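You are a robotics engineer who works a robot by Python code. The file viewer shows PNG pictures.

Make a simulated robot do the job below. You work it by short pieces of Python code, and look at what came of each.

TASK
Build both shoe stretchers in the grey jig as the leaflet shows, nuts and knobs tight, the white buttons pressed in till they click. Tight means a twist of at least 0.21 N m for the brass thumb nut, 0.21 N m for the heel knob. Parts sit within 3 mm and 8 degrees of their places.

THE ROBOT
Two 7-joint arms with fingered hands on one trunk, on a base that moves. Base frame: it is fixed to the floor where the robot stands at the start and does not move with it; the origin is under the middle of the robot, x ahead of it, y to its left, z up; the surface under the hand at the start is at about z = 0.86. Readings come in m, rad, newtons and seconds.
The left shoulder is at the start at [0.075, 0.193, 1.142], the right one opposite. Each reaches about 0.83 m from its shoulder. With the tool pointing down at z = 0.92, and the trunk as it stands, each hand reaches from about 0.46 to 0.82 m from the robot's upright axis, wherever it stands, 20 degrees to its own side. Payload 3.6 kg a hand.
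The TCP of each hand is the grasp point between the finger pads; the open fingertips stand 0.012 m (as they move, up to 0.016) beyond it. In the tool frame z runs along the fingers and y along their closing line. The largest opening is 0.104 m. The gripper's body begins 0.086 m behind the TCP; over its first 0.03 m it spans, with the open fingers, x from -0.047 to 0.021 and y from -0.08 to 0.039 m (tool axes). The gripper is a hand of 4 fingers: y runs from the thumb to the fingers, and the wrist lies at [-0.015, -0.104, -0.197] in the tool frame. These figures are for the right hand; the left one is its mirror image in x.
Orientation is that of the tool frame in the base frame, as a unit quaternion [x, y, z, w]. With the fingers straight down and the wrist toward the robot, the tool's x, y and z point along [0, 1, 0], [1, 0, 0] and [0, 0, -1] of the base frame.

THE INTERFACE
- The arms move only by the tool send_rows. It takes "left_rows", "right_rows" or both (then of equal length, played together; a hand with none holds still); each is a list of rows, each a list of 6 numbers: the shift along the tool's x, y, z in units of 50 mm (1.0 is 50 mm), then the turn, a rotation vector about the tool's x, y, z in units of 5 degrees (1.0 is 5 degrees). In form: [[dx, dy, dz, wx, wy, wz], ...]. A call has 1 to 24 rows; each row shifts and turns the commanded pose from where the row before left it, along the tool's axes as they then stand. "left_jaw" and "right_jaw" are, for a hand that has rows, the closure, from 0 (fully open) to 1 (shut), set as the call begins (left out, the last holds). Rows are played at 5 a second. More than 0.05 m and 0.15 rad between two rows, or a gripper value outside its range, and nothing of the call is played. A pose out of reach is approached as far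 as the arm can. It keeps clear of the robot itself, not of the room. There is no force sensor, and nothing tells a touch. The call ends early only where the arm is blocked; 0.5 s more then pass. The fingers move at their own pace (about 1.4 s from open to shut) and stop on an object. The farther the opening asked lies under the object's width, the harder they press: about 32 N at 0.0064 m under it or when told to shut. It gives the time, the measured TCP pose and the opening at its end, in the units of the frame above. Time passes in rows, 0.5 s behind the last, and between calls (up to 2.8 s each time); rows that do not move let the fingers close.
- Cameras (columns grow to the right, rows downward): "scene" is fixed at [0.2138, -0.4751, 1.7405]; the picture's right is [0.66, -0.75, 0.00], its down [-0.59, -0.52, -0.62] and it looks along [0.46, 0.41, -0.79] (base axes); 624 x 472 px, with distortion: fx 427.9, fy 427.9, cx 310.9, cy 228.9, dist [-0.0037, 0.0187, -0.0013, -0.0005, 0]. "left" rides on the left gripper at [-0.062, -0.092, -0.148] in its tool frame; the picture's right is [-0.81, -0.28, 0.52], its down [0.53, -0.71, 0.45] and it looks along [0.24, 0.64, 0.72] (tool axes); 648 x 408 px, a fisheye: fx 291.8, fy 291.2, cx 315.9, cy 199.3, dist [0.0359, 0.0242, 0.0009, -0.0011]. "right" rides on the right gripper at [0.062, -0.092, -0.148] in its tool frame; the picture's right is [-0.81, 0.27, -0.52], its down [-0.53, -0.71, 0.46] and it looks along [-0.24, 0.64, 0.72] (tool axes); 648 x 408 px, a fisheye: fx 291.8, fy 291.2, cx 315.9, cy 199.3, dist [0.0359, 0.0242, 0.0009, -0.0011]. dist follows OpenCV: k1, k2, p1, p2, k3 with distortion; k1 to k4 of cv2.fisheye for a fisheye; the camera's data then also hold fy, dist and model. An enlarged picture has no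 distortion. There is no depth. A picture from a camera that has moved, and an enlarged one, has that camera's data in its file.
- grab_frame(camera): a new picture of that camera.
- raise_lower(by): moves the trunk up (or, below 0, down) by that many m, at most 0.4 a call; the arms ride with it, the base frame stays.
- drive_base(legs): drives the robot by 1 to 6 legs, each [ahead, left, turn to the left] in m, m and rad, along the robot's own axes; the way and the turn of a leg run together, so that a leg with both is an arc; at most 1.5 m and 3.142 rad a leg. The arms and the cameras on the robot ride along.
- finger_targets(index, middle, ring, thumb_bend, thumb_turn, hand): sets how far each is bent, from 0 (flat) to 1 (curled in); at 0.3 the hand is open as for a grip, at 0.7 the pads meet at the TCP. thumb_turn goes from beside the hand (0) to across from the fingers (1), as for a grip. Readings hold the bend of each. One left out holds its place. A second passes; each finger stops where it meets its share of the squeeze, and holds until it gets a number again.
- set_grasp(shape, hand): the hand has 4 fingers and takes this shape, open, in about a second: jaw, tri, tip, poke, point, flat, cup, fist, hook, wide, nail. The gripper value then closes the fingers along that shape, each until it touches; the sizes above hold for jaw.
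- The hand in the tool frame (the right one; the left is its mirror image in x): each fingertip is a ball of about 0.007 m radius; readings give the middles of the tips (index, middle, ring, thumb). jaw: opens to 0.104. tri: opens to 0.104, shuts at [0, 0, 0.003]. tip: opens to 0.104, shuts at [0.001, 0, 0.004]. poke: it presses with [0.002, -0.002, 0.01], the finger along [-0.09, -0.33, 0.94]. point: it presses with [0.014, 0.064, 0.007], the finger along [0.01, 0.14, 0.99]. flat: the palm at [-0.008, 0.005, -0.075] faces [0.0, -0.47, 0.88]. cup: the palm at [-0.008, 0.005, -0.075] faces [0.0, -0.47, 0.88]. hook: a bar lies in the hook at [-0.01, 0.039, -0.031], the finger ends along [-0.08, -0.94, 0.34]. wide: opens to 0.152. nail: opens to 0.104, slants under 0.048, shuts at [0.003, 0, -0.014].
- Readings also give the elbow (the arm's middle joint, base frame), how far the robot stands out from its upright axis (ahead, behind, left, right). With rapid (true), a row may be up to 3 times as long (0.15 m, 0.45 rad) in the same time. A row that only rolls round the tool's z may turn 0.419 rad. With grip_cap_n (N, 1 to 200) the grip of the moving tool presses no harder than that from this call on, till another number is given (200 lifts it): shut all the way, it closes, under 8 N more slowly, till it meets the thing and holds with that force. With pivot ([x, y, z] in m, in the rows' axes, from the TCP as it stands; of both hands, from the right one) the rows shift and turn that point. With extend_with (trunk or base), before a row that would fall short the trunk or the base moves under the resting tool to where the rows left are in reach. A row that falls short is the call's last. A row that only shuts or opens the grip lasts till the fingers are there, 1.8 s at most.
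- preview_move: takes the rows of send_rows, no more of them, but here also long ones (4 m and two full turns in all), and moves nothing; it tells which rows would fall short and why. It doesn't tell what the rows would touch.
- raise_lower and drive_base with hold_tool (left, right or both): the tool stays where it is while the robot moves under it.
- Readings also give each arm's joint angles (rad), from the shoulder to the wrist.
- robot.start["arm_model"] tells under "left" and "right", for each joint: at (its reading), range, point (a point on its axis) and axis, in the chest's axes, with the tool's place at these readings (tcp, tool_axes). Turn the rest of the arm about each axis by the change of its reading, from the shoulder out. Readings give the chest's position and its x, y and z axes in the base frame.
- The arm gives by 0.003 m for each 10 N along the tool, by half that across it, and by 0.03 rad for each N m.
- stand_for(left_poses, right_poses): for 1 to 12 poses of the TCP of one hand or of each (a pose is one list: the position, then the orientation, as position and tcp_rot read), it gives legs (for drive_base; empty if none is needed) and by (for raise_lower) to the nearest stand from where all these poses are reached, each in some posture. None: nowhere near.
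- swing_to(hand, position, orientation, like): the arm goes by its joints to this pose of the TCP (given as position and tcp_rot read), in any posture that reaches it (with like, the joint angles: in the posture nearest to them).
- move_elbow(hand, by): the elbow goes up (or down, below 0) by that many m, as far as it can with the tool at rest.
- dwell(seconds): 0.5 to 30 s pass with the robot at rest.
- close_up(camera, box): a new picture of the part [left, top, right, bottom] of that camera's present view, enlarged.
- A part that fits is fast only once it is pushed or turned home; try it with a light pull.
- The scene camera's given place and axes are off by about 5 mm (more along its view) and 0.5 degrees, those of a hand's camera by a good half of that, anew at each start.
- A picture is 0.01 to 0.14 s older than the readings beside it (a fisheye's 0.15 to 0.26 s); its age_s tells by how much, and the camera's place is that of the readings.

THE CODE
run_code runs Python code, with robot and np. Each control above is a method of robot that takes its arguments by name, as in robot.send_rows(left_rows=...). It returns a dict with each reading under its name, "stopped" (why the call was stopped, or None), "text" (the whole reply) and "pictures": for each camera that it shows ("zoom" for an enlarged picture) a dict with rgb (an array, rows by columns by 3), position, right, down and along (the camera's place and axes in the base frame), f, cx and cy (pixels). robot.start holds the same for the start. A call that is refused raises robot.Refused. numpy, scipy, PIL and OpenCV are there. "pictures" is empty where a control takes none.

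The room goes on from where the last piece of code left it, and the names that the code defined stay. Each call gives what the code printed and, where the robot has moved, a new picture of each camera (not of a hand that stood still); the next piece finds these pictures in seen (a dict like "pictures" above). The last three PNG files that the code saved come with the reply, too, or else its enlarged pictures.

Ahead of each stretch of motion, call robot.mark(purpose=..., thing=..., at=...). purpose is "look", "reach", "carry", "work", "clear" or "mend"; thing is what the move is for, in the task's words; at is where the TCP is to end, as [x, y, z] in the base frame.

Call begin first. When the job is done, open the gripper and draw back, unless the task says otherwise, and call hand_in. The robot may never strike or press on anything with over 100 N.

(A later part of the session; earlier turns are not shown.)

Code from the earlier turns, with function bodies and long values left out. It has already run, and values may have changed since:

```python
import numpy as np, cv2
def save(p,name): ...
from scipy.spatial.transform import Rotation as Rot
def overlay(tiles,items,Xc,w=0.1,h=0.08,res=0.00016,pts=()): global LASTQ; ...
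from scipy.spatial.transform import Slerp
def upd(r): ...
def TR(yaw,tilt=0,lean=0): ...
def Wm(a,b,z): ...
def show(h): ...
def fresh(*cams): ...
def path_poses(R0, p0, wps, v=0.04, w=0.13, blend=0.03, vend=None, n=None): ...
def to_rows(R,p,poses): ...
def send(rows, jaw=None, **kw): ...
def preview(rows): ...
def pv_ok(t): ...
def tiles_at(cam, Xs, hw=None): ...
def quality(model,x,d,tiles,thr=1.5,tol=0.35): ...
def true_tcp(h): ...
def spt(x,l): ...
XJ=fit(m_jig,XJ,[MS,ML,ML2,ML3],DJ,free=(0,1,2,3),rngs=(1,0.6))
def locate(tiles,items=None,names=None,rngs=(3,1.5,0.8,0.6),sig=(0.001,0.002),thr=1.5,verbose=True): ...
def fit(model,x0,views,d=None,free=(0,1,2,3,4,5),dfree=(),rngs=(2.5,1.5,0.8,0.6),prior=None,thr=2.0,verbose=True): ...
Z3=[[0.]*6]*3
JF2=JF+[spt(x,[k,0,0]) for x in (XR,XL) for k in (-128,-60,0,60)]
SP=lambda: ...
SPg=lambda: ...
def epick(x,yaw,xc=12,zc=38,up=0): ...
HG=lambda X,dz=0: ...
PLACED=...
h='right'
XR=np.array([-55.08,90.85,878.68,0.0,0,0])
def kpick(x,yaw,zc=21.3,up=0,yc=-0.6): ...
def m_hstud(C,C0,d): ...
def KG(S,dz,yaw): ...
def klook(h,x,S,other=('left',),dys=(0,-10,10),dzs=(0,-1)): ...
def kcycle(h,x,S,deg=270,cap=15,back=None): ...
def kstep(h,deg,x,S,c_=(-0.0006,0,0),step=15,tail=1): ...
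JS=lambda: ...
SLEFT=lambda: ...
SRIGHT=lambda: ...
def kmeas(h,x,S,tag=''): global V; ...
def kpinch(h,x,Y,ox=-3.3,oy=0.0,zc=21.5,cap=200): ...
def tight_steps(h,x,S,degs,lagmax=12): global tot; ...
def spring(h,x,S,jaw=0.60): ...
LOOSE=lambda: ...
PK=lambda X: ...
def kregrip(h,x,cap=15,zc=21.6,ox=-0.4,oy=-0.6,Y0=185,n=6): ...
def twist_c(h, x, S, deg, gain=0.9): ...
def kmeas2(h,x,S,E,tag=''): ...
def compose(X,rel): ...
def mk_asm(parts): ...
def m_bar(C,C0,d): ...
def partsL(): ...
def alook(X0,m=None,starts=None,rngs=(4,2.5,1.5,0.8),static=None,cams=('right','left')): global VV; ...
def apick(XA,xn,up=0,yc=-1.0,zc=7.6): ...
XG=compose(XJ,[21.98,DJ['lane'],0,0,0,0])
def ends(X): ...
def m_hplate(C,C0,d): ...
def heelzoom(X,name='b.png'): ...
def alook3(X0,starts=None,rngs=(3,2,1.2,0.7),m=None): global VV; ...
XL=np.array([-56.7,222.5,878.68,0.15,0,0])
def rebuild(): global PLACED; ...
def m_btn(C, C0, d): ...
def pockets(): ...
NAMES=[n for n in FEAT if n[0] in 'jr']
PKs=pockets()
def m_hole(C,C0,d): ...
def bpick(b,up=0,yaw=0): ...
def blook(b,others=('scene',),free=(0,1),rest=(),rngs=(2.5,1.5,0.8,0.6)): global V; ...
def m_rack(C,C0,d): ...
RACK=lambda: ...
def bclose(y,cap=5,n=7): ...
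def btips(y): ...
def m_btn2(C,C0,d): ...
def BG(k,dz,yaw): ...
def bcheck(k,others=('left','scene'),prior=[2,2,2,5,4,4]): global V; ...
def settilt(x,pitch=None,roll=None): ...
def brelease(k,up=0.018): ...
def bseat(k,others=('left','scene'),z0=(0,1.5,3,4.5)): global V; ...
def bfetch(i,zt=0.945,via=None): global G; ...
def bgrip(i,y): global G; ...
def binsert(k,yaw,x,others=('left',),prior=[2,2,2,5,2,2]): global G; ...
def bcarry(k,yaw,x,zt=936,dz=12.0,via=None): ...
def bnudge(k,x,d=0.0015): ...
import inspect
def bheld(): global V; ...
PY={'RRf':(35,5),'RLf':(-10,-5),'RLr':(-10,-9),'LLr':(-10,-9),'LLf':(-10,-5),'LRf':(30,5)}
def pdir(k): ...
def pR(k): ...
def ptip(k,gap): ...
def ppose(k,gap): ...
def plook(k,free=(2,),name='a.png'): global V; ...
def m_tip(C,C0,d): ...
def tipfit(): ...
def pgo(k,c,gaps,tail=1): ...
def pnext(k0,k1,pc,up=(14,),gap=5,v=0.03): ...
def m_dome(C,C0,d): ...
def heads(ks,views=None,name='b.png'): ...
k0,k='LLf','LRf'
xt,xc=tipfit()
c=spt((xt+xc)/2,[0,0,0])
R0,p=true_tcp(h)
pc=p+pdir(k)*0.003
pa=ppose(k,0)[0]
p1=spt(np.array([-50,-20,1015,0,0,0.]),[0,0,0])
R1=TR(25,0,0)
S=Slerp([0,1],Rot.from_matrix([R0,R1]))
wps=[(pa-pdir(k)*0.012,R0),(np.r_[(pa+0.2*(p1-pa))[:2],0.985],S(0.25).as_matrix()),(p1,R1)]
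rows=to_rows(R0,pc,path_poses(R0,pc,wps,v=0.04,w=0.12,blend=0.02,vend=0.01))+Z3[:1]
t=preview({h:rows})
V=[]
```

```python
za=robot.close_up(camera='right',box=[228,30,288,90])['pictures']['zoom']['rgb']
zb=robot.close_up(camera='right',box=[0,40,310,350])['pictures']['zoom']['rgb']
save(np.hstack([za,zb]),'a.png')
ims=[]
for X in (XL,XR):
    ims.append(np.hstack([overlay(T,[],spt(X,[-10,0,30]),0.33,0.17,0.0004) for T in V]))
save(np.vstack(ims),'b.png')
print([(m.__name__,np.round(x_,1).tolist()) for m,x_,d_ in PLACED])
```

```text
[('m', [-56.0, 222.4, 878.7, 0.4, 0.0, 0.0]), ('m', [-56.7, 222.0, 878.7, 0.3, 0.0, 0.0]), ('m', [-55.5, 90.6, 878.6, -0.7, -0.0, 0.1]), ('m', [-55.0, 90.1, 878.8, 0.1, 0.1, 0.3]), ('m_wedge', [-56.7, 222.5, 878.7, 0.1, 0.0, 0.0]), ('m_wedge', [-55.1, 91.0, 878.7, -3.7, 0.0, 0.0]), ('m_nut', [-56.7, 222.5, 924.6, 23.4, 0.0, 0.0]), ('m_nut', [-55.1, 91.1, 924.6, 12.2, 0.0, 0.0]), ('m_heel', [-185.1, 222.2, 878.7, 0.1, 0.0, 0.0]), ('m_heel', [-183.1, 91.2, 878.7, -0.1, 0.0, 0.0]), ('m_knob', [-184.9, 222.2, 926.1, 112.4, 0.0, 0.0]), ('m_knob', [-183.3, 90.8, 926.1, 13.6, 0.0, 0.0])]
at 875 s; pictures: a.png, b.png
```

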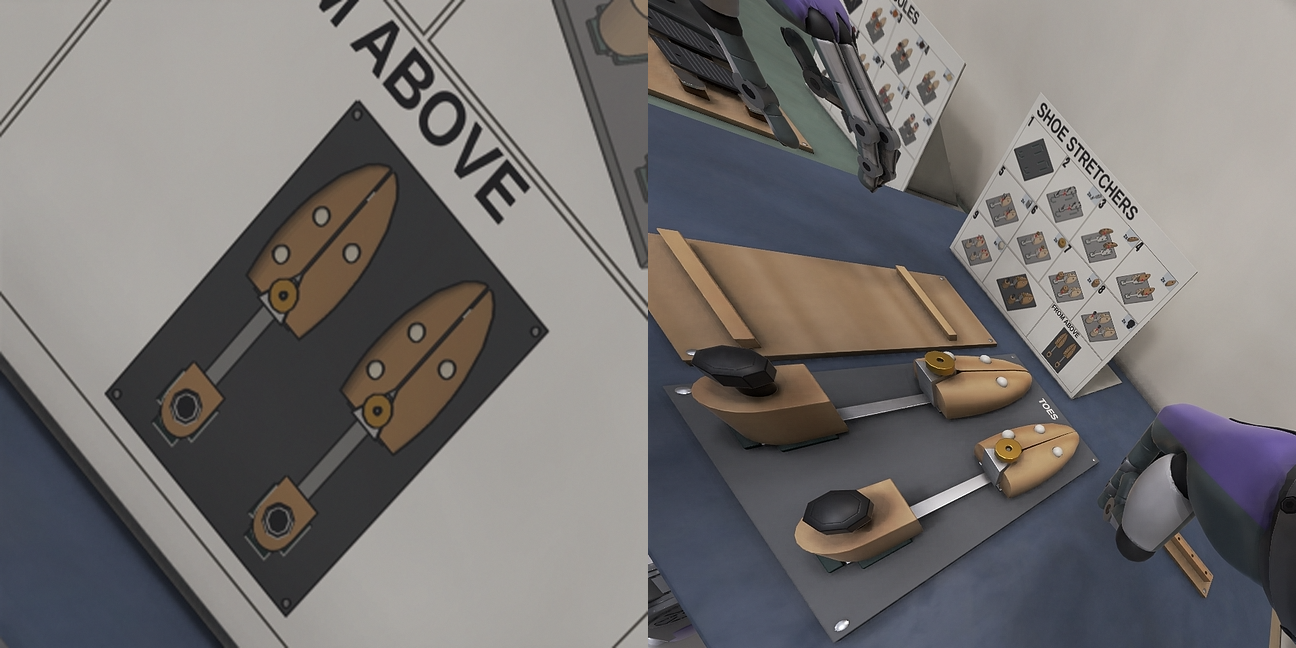

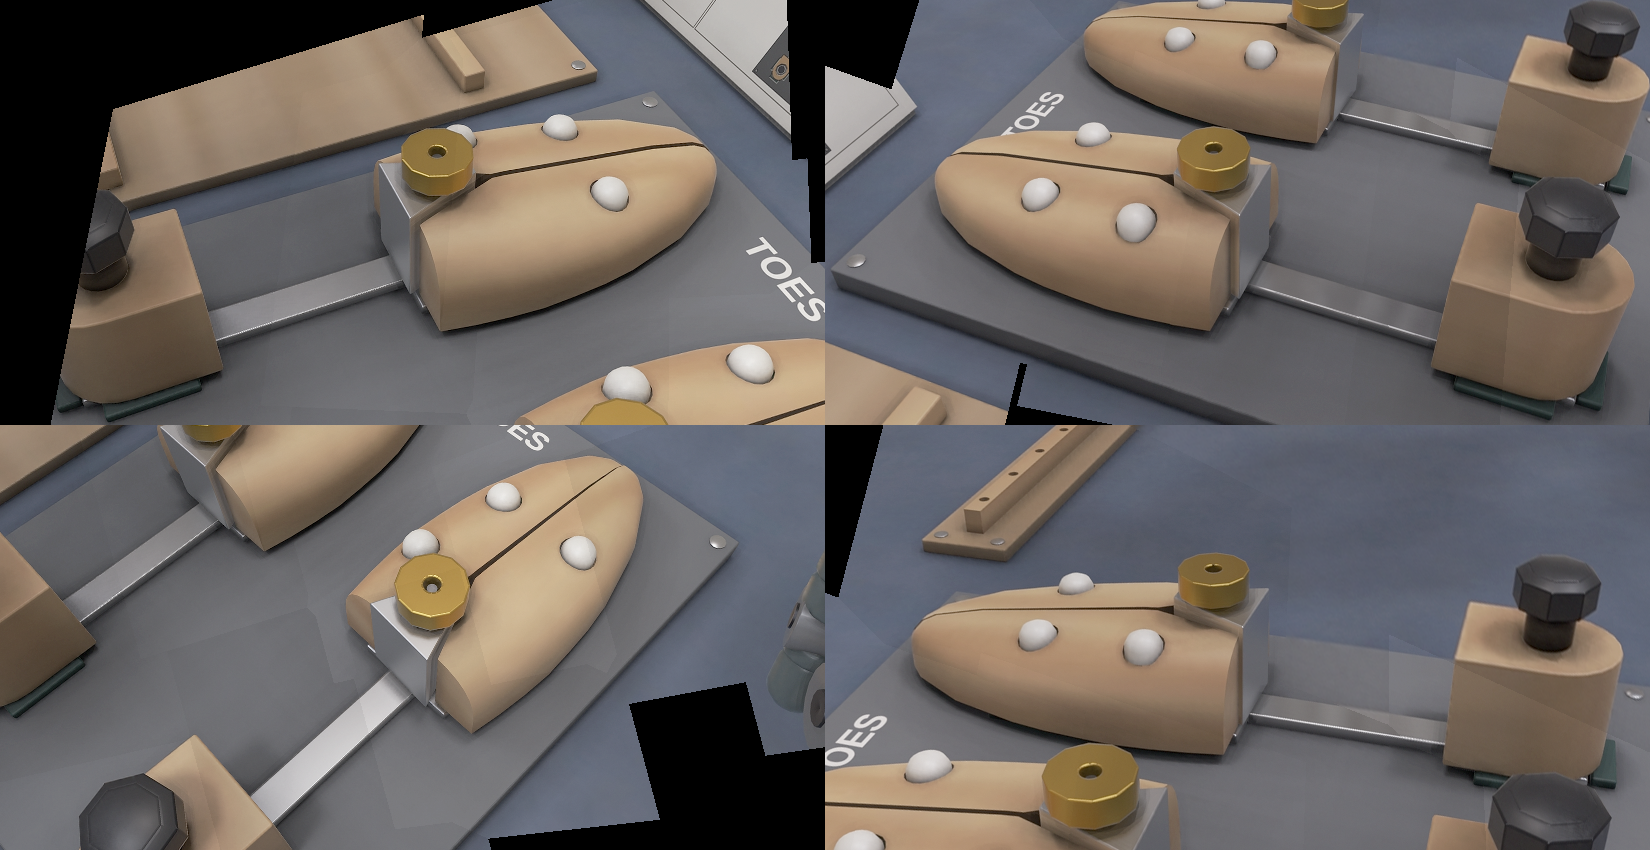

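```python
nm=['half LL','half LR','half RL','half RR','wedge L','wedge R','nut L','nut R','heel L','heel R','knob L','knob R']
for n_,(m,x_,d_) in zip(nm,PLACED):
    try:
        vs=[T for T in V if quality(m,x_,d_,T,tol=0.8).mean()>0.35] or V
        xf=fit(m,np.array(x_,float),vs,d_,free=(0,1,2,3,4,5),rngs=(1.5,1,0.7),thr=1.2,verbose=False,prior=[3,3,3,8,4,4])
        print(n_,len(vs),np.round(xf,1).tolist(),'change',np.round(xf-x_,1).tolist())
    except Exception as ex: print(n_,'ERR',ex)
print('XG',XG,'XJ',XJ)
ims=[]
for idx in (6,7,10,11):
    m,x_,d_=PLACED[idx]
    ims.append(np.vstack([overlay(T,[(m,x_,d_)],spt(x_,[0,0,8 if idx<8 else 14]),0.05,0.05,0.00013) for T in V]))
save(np.hstack(ims),'a.png')
```

```text
half LL 2 [-56.1, 222.2, 878.7, 0.3, 0.1, -0.3] change [-0.2, -0.2, 0.1, -0.1, 0.1, -0.3]
half LR 2 [-56.8, 222.4, 878.8, 0.2, 0.1, 0.5] change [-0.1, 0.4, 0.1, -0.1, 0.1, 0.5]
half RL 2 [-55.9, 90.5, 878.8, -0.6, 0.1, -0.5] change [-0.4, -0.2, 0.2, 0.0, 0.1, -0.6]
half RR 2 [-55.0, 90.2, 878.7, 0.2, -0.0, 0.4] change [0.0, 0.0, -0.2, 0.0, -0.1, 0.1]
wedge L 2 [-56.7, 223.2, 878.8, -0.1, 0.0, 0.1] change [-0.0, 0.7, 0.1, -0.2, 0.0, 0.1]
wedge R 2 [-54.9, 90.2, 878.9, -4.0, -0.1, 0.2] change [0.2, -0.8, 0.2, -0.3, -0.1, 0.2]
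nut L 2 [-56.5, 222.3, 924.9, 24.3, -1.1, -1.0] change [0.2, -0.2, 0.3, 0.9, -1.1, -1.0]
nut R 2 [-55.0, 90.8, 924.8, 12.3, -1.0, 0.9] change [0.0, -0.3, 0.2, 0.0, -1.0, 0.9]
heel L 2 [-185.2, 222.3, 878.7, -0.2, 0.0, 0.0] change [-0.1, 0.1, -0.0, -0.3, 0.0, 0.0]
heel R 2 [-183.2, 91.2, 878.8, -1.5, 0.1, -0.1] change [-0.1, 0.0, 0.1, -1.4, 0.1, -0.1]
knob L 2 [-184.7, 222.7, 926.3, 112.3, -0.1, -0.6] change [0.2, 0.6, 0.2, -0.1, -0.1, -0.6]
knob R 2 [-183.2, 91.3, 926.4, 13.1, -0.3, 0.9] change [0.2, 0.4, 0.3, -0.5, -0.3, 0.9]
XG [-55.8187 222.7474 878.68     0.1984   0.       0.    ] XJ [-77.5695 156.5279 873.7878   0.1984   0.       0.    ]
at 875 s; pictures: a.png
```

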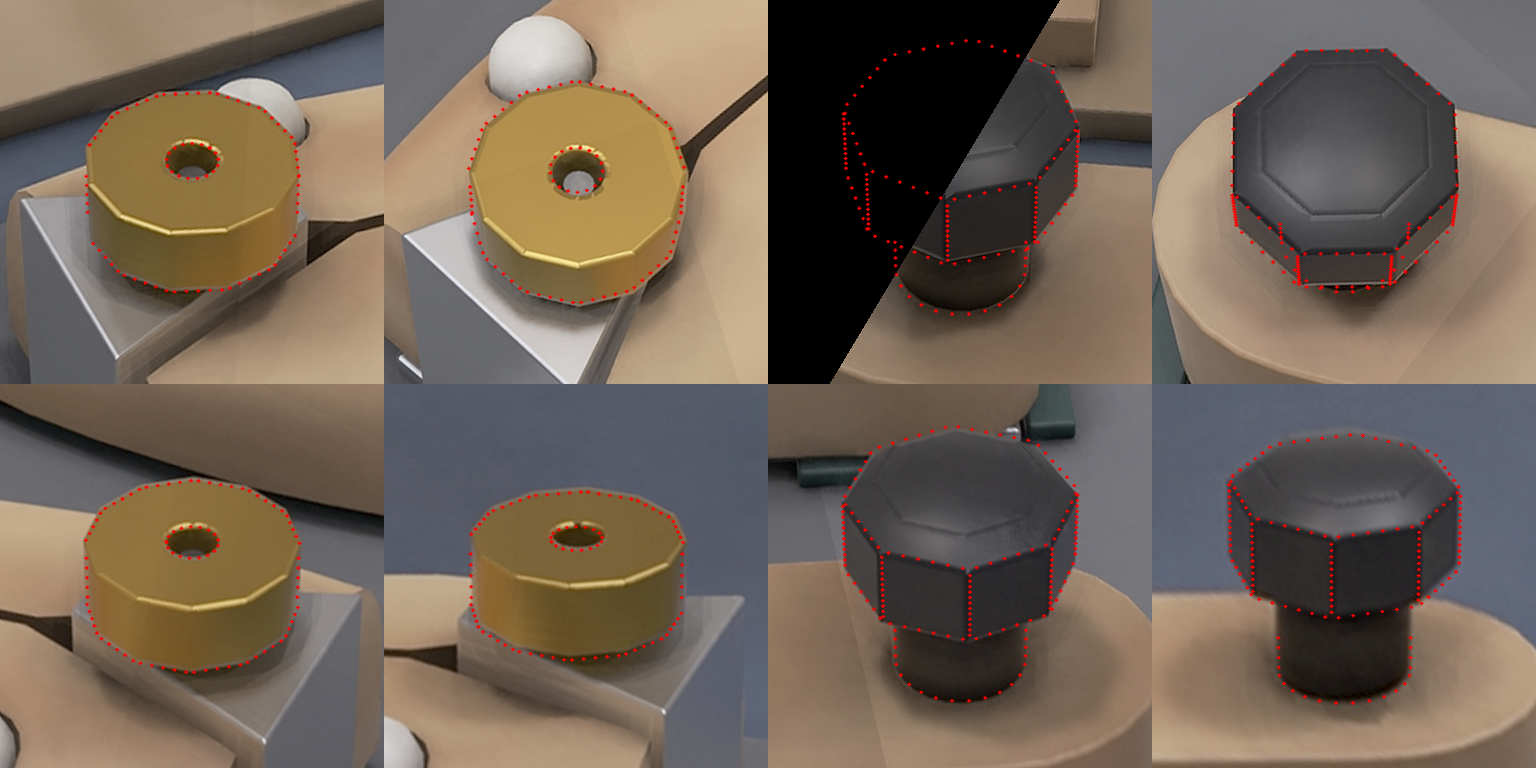

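```python
robot.mark(purpose='clear',thing='shoe stretchers',at=[float(v) for v in true_tcp(h)[1]])
upd(robot.set_grasp(shape='jaw',hand='right'))
send({'left':[[0.]*6],'right':[[0.]*6]},{'left':0.0,'right':0.0},grip_cap_n=200)
fresh('right','left','scene'); show('right'); show('left')
```

```text
right tcp [ -50.6  -21.9 1016.3] yaw,tilt,side [24.95 -0.57 -0.03] w 0.1033 bend [0.3, 0.3, 0.3, 0.3, 0.97] q [2.658, 1.197, -1.916, 2.131, 1.508, -1.052, 0.55] t 878.0
left tcp [-45.2 441.2 998.6] yaw,tilt,side [-39.94   5.25   0.24] w 0.1037 bend [0.3, 0.3, 0.95, 0.3, 0.97] q [2.185, 1.374, -1.477, 2.011, 1.702, -0.983, -0.068] t 878.0
at 878 s; pictures: scene, right, left
```

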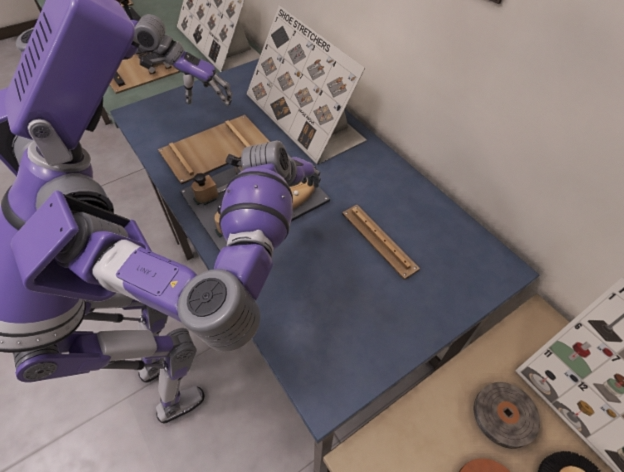

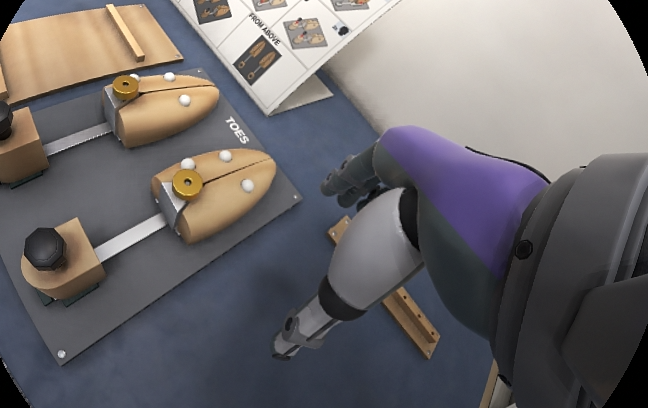

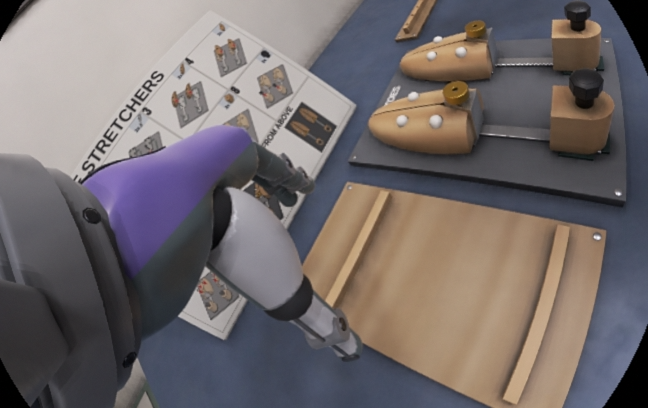

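Request:
hand_in()

```text
Handed in.
```

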